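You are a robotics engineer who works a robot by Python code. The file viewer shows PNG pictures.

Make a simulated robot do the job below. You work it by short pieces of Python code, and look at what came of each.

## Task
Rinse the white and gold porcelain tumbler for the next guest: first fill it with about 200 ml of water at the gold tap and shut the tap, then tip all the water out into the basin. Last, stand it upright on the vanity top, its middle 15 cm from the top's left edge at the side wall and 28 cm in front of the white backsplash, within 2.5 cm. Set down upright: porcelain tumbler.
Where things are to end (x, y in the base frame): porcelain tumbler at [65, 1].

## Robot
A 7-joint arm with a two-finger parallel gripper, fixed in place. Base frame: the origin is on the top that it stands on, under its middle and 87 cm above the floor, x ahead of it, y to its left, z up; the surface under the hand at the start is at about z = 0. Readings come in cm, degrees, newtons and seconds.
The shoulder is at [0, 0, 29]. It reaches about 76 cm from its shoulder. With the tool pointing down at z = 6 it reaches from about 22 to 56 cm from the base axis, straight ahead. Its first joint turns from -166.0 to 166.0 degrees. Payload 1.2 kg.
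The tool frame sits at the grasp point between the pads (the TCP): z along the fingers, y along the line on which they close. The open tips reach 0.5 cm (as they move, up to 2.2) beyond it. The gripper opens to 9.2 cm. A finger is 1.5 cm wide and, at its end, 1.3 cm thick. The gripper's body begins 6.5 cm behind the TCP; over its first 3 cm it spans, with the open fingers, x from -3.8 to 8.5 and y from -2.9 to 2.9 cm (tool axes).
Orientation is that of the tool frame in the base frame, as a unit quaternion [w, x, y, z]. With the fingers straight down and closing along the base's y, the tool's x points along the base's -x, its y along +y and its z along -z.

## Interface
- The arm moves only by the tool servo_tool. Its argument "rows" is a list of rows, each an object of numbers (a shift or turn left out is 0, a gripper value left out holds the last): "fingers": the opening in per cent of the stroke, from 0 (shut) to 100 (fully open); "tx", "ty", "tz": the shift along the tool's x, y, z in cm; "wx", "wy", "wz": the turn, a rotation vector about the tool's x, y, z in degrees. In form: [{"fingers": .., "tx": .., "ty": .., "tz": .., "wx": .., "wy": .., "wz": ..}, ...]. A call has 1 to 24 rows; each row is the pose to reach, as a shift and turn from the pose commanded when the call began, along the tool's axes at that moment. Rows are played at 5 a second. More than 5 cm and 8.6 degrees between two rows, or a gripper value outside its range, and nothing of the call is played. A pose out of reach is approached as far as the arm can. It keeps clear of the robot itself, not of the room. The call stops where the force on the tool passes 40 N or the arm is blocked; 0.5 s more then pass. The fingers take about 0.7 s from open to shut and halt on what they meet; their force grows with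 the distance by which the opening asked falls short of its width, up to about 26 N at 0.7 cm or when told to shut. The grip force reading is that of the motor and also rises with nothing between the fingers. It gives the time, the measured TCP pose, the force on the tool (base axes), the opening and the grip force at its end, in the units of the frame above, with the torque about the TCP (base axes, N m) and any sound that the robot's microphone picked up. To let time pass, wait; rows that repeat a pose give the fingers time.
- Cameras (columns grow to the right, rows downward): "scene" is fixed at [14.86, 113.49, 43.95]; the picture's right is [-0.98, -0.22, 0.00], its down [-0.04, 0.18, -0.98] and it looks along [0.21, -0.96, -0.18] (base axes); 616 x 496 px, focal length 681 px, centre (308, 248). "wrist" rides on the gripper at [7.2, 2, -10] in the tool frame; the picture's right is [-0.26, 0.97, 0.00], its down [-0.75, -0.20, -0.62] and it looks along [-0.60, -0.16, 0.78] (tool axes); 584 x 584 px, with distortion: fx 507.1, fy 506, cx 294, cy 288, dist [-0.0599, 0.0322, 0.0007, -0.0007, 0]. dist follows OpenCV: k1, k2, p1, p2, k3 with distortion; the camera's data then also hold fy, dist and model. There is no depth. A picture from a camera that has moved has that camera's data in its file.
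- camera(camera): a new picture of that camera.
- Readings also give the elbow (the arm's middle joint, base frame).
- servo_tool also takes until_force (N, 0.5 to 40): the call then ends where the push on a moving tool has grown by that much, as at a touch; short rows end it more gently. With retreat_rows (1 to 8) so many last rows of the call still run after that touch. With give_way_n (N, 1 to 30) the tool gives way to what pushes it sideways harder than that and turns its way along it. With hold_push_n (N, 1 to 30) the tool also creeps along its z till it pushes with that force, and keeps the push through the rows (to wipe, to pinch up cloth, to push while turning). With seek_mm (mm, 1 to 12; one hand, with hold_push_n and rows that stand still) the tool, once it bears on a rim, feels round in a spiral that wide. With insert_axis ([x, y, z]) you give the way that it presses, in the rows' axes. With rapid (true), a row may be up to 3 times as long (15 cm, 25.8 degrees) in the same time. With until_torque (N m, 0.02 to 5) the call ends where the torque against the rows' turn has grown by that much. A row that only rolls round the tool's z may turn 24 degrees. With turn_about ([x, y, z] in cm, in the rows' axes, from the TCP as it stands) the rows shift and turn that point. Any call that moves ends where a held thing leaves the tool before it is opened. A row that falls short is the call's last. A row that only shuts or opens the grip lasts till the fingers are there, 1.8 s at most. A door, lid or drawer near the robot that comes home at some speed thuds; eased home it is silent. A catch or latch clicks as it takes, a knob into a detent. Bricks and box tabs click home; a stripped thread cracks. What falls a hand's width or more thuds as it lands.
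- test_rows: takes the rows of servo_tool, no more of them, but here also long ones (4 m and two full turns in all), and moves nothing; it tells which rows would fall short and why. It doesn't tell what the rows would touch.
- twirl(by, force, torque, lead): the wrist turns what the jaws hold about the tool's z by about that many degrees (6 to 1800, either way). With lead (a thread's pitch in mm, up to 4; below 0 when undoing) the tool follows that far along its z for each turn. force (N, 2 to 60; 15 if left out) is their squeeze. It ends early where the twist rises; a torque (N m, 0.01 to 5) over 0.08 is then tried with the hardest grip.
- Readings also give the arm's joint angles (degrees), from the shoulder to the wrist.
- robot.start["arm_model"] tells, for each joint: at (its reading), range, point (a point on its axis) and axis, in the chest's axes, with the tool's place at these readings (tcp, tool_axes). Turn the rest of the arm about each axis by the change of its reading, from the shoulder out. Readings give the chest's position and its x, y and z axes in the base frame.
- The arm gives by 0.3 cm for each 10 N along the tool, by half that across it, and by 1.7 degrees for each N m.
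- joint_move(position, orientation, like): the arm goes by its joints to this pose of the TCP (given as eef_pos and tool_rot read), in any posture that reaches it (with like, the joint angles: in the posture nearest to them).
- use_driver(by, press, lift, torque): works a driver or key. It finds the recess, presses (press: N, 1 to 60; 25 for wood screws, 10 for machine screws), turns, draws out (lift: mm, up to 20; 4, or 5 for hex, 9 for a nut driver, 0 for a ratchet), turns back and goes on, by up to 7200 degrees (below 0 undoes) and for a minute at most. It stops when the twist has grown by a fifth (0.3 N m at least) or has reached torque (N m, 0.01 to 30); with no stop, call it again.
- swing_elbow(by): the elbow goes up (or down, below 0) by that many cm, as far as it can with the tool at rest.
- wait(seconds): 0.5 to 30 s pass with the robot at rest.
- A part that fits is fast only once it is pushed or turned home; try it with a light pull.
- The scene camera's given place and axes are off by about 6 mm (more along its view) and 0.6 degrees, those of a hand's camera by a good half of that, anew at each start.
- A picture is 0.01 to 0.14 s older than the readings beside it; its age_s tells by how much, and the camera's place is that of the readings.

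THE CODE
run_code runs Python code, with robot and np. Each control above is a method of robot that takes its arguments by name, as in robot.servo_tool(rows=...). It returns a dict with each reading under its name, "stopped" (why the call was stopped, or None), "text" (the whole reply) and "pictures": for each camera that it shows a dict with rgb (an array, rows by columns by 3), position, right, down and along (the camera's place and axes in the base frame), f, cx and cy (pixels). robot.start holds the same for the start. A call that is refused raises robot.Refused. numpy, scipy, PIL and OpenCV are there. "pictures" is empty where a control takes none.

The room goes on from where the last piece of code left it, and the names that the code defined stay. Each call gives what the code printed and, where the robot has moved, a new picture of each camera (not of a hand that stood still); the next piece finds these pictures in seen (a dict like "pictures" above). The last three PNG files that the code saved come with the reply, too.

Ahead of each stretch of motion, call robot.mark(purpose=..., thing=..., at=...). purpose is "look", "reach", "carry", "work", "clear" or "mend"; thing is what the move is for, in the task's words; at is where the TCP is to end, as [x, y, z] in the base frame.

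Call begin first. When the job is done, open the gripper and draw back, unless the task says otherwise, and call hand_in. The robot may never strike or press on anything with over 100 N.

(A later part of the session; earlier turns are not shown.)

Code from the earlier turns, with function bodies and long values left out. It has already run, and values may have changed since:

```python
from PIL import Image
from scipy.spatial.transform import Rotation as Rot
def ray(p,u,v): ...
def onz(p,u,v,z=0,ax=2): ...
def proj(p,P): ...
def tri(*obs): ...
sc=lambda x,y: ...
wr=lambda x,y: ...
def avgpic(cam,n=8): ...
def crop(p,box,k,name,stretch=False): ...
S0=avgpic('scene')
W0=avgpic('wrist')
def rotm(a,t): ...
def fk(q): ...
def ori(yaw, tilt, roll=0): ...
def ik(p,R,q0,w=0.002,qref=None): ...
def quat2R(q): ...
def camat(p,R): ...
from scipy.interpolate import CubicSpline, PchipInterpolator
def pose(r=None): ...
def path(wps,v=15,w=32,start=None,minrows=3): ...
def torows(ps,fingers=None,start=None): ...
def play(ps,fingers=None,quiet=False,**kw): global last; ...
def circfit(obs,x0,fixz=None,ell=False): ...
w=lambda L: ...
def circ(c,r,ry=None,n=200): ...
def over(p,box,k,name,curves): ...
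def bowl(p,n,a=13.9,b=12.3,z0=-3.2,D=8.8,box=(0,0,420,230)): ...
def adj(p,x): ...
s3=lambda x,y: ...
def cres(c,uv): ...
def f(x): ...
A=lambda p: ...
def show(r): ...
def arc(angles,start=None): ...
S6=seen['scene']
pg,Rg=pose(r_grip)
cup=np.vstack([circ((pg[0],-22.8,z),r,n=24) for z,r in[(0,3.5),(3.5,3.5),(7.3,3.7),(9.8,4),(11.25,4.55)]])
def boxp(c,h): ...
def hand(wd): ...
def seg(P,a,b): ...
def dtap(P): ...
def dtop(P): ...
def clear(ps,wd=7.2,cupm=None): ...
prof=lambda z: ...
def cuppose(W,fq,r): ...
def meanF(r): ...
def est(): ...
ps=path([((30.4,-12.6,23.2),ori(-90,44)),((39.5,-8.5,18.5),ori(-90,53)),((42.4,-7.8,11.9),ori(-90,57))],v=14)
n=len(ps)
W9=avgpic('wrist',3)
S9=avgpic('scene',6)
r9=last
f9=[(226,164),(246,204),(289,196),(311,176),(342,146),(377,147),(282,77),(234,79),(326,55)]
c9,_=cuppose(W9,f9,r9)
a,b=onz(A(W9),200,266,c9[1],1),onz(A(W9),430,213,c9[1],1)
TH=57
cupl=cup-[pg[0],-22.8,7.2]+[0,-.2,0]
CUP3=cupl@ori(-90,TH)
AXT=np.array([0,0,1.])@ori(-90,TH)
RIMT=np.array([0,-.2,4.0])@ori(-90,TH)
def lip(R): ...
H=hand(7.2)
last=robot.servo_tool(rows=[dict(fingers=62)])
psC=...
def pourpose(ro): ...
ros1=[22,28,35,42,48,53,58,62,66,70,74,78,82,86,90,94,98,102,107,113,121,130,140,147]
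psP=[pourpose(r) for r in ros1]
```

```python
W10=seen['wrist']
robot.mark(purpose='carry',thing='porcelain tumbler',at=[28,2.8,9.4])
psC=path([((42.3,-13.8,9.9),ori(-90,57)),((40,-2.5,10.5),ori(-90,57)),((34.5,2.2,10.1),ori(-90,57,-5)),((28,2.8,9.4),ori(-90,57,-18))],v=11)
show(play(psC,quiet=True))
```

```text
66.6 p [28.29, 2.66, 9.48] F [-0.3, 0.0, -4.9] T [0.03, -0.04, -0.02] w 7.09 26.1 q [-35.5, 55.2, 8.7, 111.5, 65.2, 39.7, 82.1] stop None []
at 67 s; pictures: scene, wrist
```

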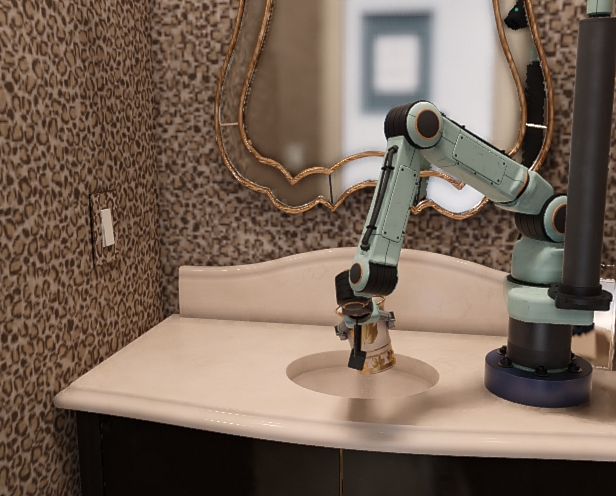

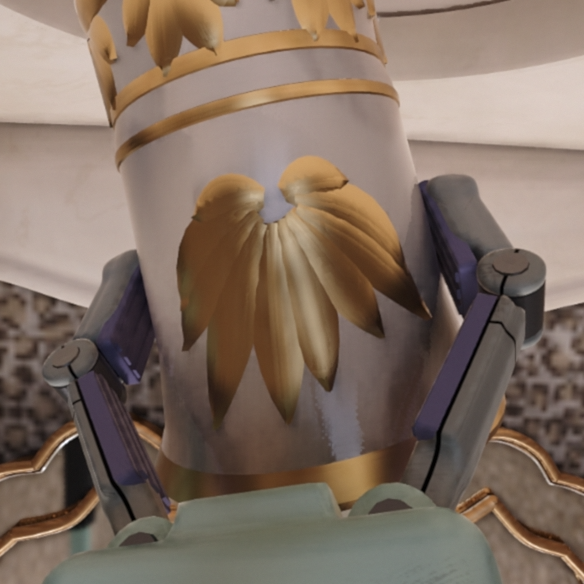

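```python
last=robot.wait(seconds=2);Ffull=meanF(last);print('full',Ffull)
if 4.05<-Ffull[2]<4.7:
    dz=lambda r:np.interp(r,[18,45,80,110,147],[.4,1.2,1.2,0,0])
    psP=[(pourpose(r)[0]+[0,0,dz(r)],pourpose(r)[1]) for r in ros1]
    robot.mark(purpose='work',thing='porcelain tumbler',at=psP[-1][0].round(1).tolist())
    show(play(psP,quiet=True))
    Sa=robot.camera(camera='scene')['pictures']['scene']
    last=robot.wait(seconds=2);show(last)
    Sb=robot.camera(camera='scene')['pictures']['scene']
    Image.fromarray(np.hstack([crop(Sa,(270,230,470,430),4,None),crop(Sb,(270,230,470,430),4,None)])).save('a.png')
```

```text
full [ 0.    0.13 -4.35]
Traceback (most recent call last):
  File "code30", line 7, in <module>
    show(play(psP,quiet=True))
         ~~~~^^^^^^^^^^^^^^^^
  File "code6", line 26, in play
    last=robot.servo_tool(rows=torows(ps,fingers),**kw)
Refused: row 22 steps farther than a row can; nothing moved
at 69 s; pictures: scene, wrist
```

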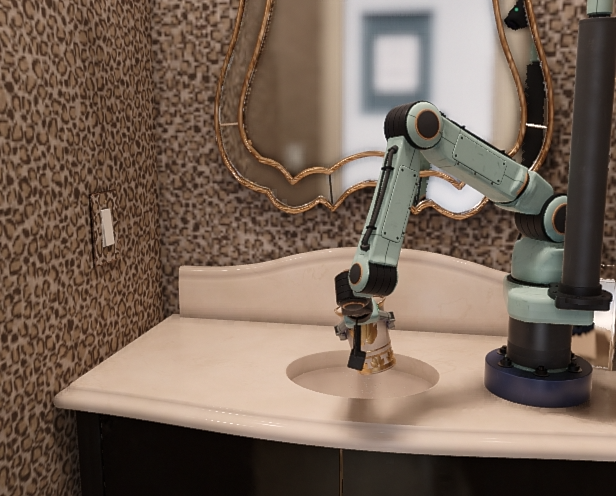

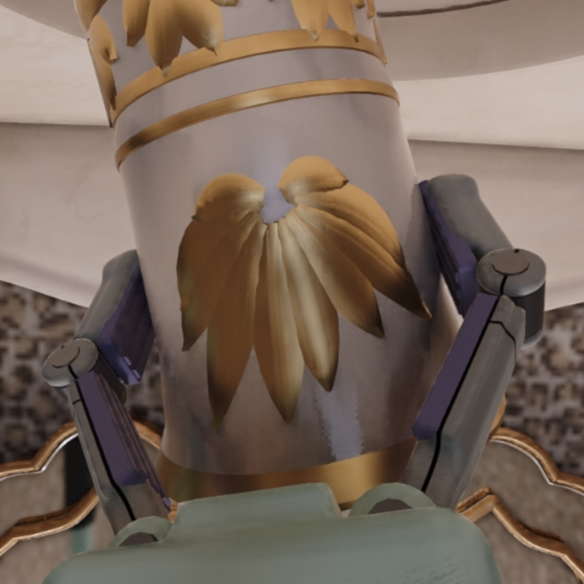

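```python
ros1=[23,30,37,44,50,55,60,64.5,69,73.5,78,82.5,87,91.5,96,100.5,105,110,115,121,128,135,142,147]
psP=[(pourpose(r)[0]+[0,0,dz(r)],pourpose(r)[1]) for r in ros1]
robot.mark(purpose='work',thing='porcelain tumbler',at=psP[-1][0].round(1).tolist())
show(play(psP,quiet=True))
Sa=robot.camera(camera='scene')['pictures']['scene']
last=robot.wait(seconds=2);show(last)
Sb=robot.camera(camera='scene')['pictures']['scene']
Image.fromarray(np.hstack([crop(Sa,(270,230,470,430),4,None),crop(Sb,(270,230,470,430),4,None)])).save('a.png')
print(lip(pose()[1]))
```

```text
73.9 p [25.72, 1.04, 7.96] F [0.4, 0.5, -1.9] T [0.07, -0.02, 0.0] w 7.09 26.0 q [-47.0, 63.6, -1.8, 113.4, 60.6, 43.3, -39.4] stop None []
75.9 p [25.73, 1.03, 7.98] F [0.4, -0.5, -1.9] T [0.03, -0.01, 0.01] w 7.09 26.0 q [-46.9, 63.5, -1.9, 113.4, 60.6, 43.4, -39.4] stop None ['mean force: [0.15, 0.1, -2.16]']
(array([ 0.85,  1.22, -5.96]), np.float64(116.62426017345905), array([-0.23, -0.39, -0.89]))
at 76 s; pictures: scene, wrist, a.png
```

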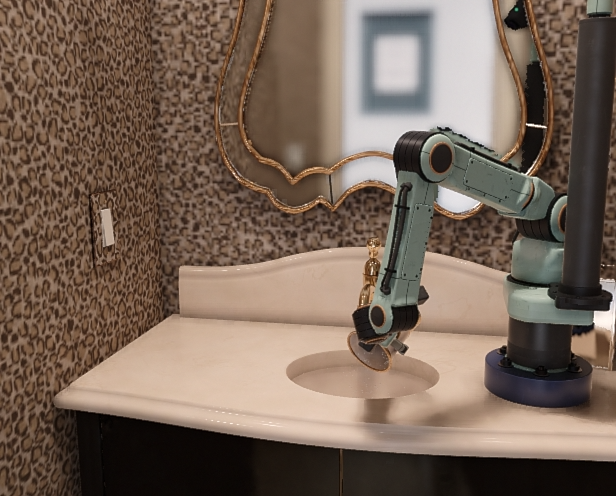

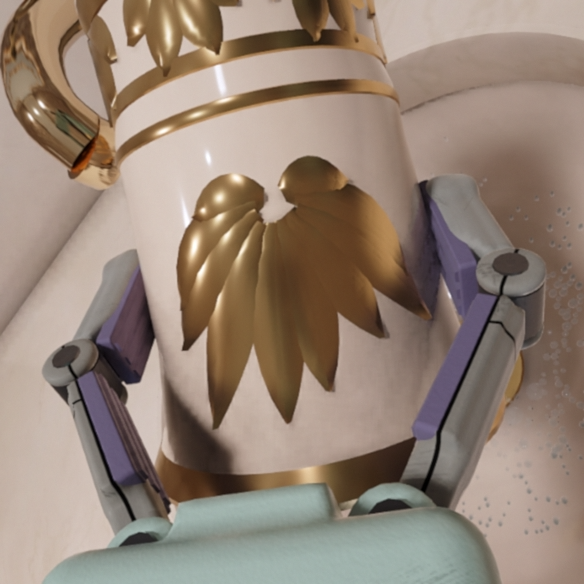

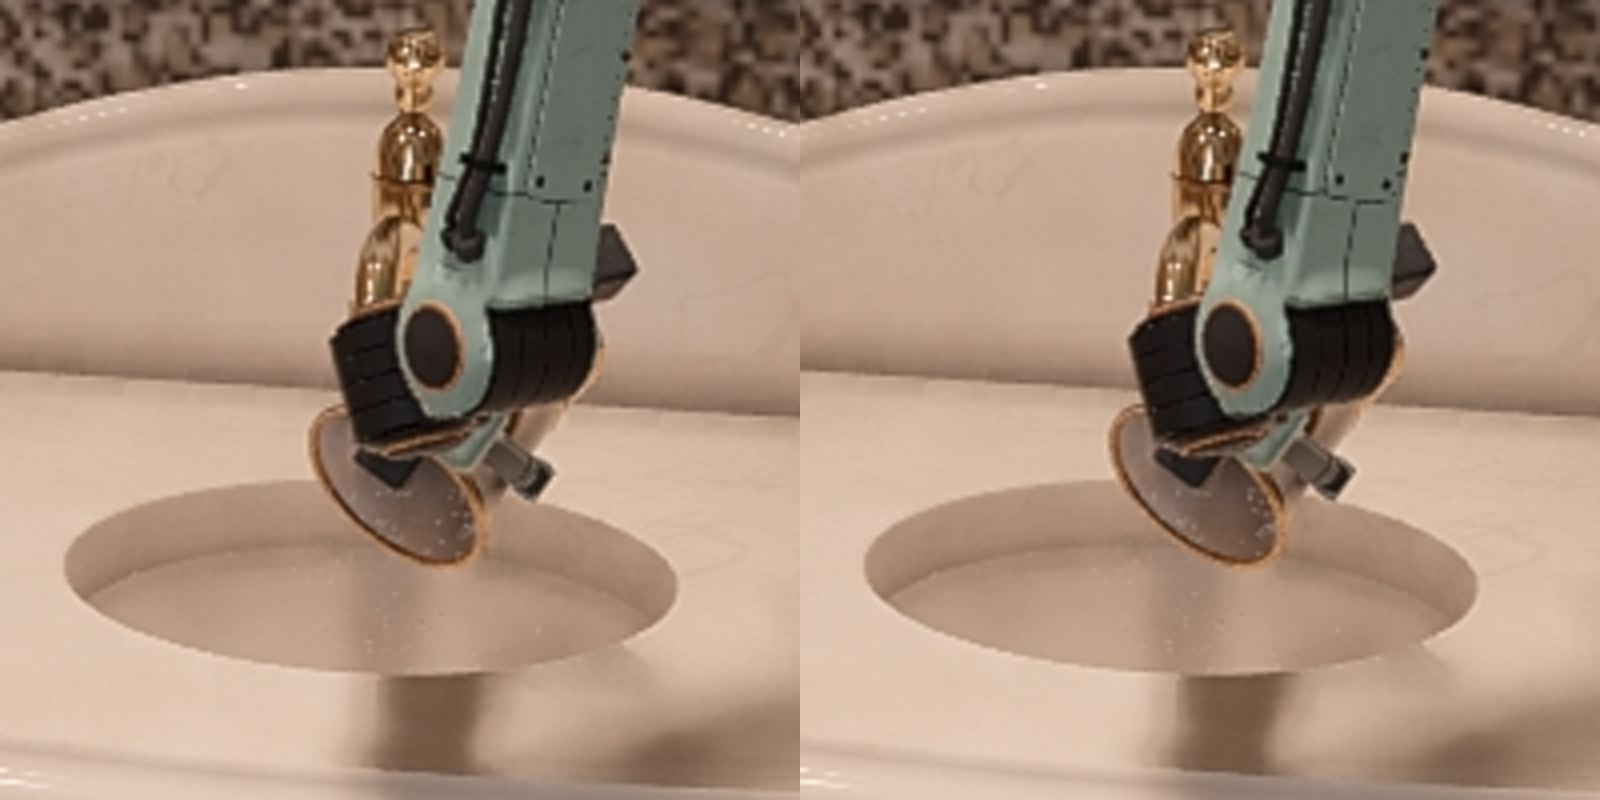

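```python
print([onz(A(W0),*wr(*q),z) for q in[(500,772),(900,693)] for z in(0,-1.5)], onz(A(S0),54,403,-2))
RF=ori(-25,57);PF=np.array([64.45,0.9,8.3])
psF=path([((24.6,1.8,9),ori(-90,62,-100)),((33,4,11.3),ori(-76,59,-62)),((50,3.5,12.2),ori(-48,57,-20)),((62.6,1.3,10.6),ori(-27,57,-1)),(PF,RF)],v=18,w=36)
print(len(psF));clear(psF,cupm=CUP3)
print(max(np.degrees(Rot.from_matrix(a[1].T@b[1]).magnitude()) for a,b in zip(psF,psF[1:])))
print(robot.test_rows(rows=torows(psF))['text'])
```

```text
[array([ 77.92, -19.22,   0.  ]), array([ 79.58, -19.89,  -1.5 ]), array([77.55,  7.93,  0.  ]), array([79.2 ,  8.16, -1.5 ])] [77.9  18.64 -2.  ]
23
[25.57  1.03  7.98] [4.09 5.88 5.72 2.94 5.17 4.25]
[25.3   1.05  8.01] [4.09 5.66 5.75 3.31 5.15 4.63]
[24.99  1.11  8.1 ] [4.19 5.45 5.81 3.85 5.22 5.21]
[24.79  1.21  8.23] [4.28 5.36 5.95 4.38 5.41 5.76]
[24.67  1.34  8.4 ] [4.47 5.4  6.23 4.7  5.69 5.87]
[24.62  1.49  8.61] [4.76 5.53 6.59 4.77 5.77 5.98]
[24.6   1.67  8.83] [5.15 5.74 7.03 4.81 5.37 6.1 ]
[24.65  1.87  9.08] [5.58 5.93 7.5  4.89 5.08 6.26]
[25.53  2.33  9.51] [5.85 6.35 7.79 4.9  5.38 6.33]
[27.26  2.96 10.09] [6.08 6.91 8.06 4.67 6.26 5.91]
[29.51  3.57 10.68] [6.46 7.44 8.48 4.21 7.31 5.26]
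[31.94  3.95 11.16] [6.67 7.66 8.71 3.65 8.06 4.47]
[34.4   3.99 11.44] [6.87 7.44 8.89 3.65 8.06 4.59]
[37.42  3.95 11.7 ] [7.82 7.53 9.75 4.88 6.35 6.  ]
[40.89  3.86 11.92] [ 9.82  8.11 11.62  7.4   4.25  8.49]
[44.56  3.74 12.09] [12.58  8.71 14.27 10.8   4.07 11.83]
[48.22  3.59 12.19] [14.94  9.28 16.7  14.56  4.22 15.54]
[51.73  3.36 12.17] [17.34  9.69 19.08 18.3   4.32 19.24]
[55.45  2.79 11.94] [20.13  9.57 21.79 22.04  4.23 22.94]
[59.07  2.06 11.46] [21.26  9.05 23.12 25.62  3.94 26.65]
[62.18  1.39 10.74] [21.32  8.24 23.29 28.08  3.45 29.69]
[63.78  1.05  9.41] [20.94  6.91 22.84 29.28  2.19 30.83]
[64.45  0.9   8.3 ] [20.67  5.81 22.52 29.78  1.1  31.29]
7.067605317493276
every row is in reach
at 76 s; pictures: scene, wrist
```

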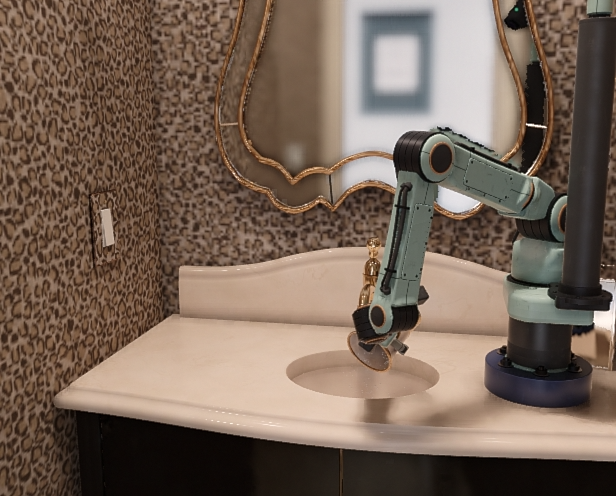

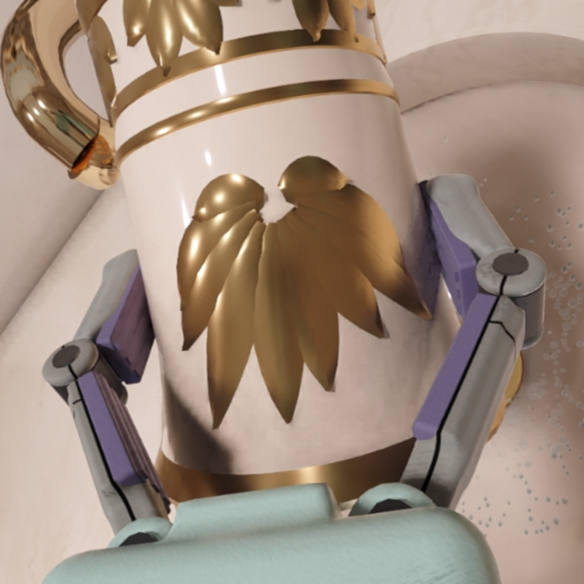

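```python
robot.mark(purpose='carry',thing='porcelain tumbler',at=[64.5,0.9,7.2])
show(play(psF,quiet=True))
p,R=pose()
if last['stopped'] is None and abs(last['width']-7.09)<.2:
    show(play([(np.array([PF[0],PF[1],z]),RF) for z in np.arange(p[2]-.35,6.65,-.25)],quiet=True,until_force=3))
    print(lip(pose()[1])[1])
```

```text
80.9 p [64.43, 0.85, 8.04] F [-0.5, -0.4, -2.3] T [0.01, 0.03, 0.02] w 7.09 25.9 q [-14.4, 73.6, -5.5, 59.5, 27.5, -1.0, 28.2] stop None []
82.5 p [64.35, 1.02, 7.29] F [0.0, -0.1, -2.9] T [0.03, 0.01, 0.0] w 7.09 25.8 q [-14.6, 74.8, -5.4, 58.7, 27.7, -1.3, 28.5] stop stopped in row 5: the force on the tool changed by as much as was asked; the commanded pose now lies on the row's line, as far along as the tool got ["stopped in row 5: the force on the tool changed by as much as was asked; the commanded pose now lies on the row's line, as far along as the tool got"]
0.24214728794502272
at 82 s; pictures: scene, wrist
```

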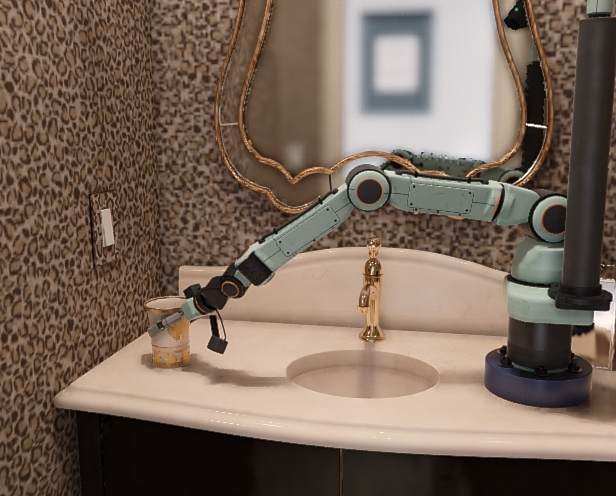

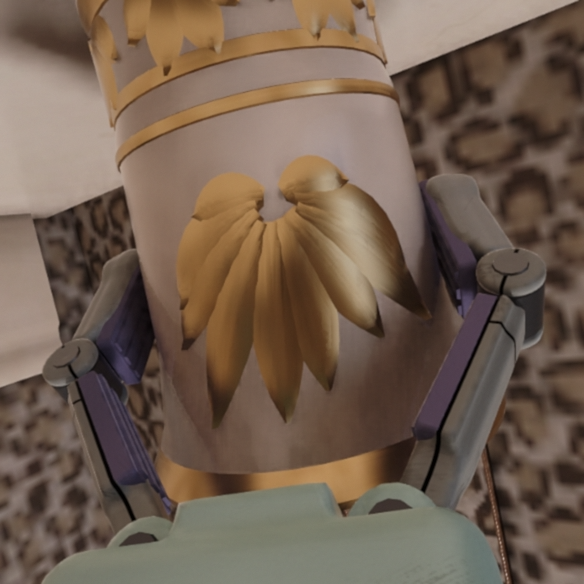

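```python
p,R=pose()
robot.mark(purpose='clear',thing='porcelain tumbler',at=[52,6.5,19])
show(play([(p-[0,0,.1],R)]*2,fingers=[78,100],quiet=True))
if last['width']>9:
    show(play(path([(p-8.5*R[:,2],R),((52,6.5,19),ori(-25,42))],v=11),quiet=True))
Wf=avgpic('wrist',3);Sf=avgpic('scene',6)
cs=[circ((64.5,.9,0),3.5,n=50),circ((64.5,.9,11.2),4.5,n=50)]
over(A(Sf),(40,220,480,440),3,'a.png',cs);over(A(Wf),(0,0,584,584),2,'b.png',cs);
```

```text
83.2 p [64.26, 1.01, 7.26] F [0.1, 0.8, -0.6] T [0.01, 0.01, 0.0] w 9.21 0.0 q [-14.6, 75.0, -5.4, 58.5, 27.7, -1.3, 28.5] stop None []
85.8 p [52.13, 6.38, 19.21] F [-0.1, 0.0, 0.3] T [-0.02, -0.01, 0.02] w 9.21 0.0 q [-19.2, 39.1, 1.7, 94.4, 30.2, 11.8, 29.7] stop None []
at 86 s; pictures: scene, wrist, a.png, b.png
```

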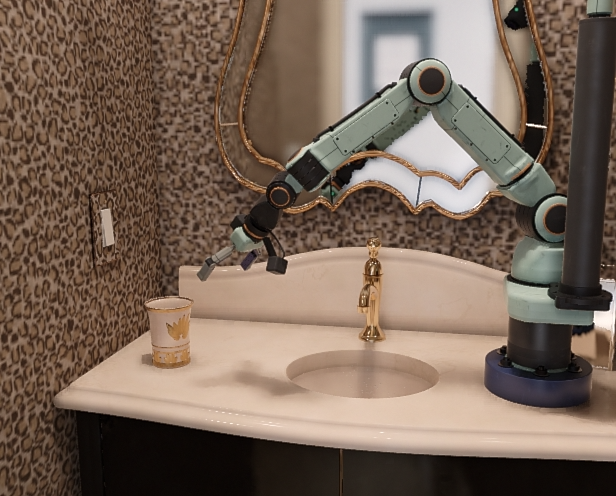

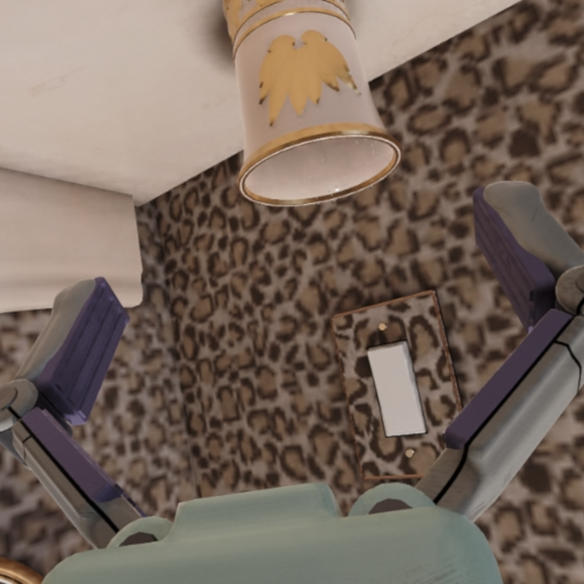

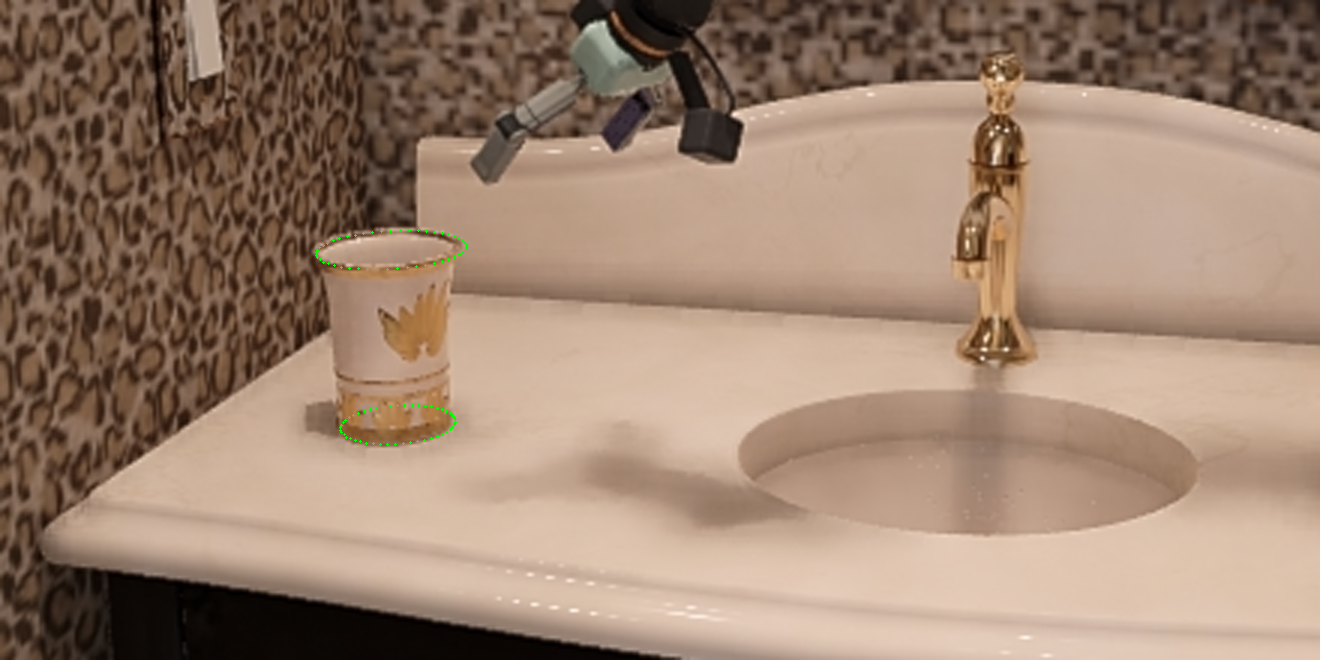

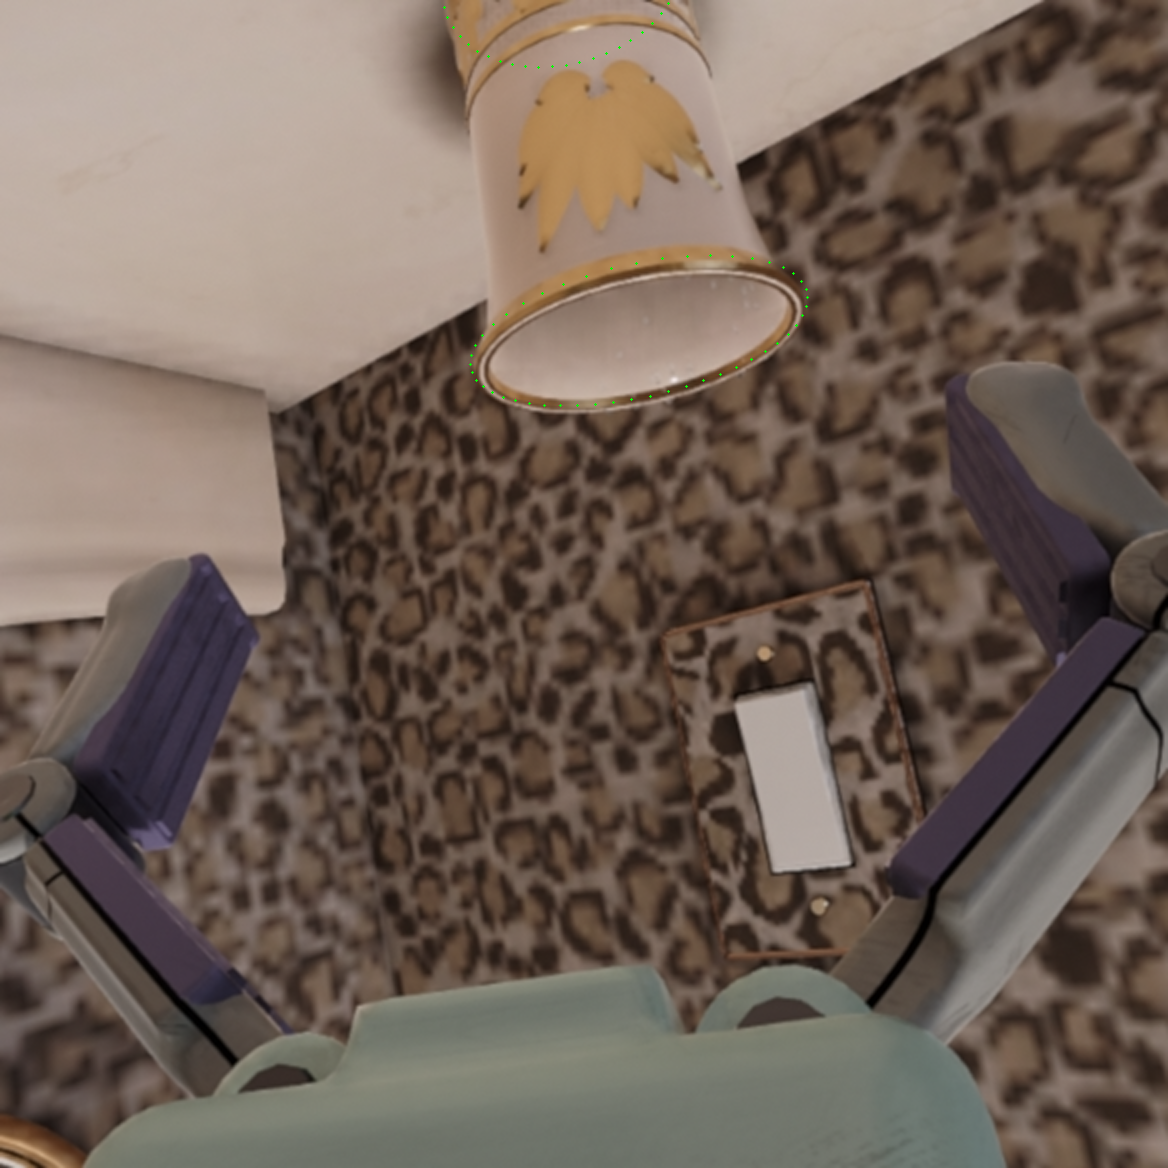

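Request:
hand_in()

```text
Handed in.
```

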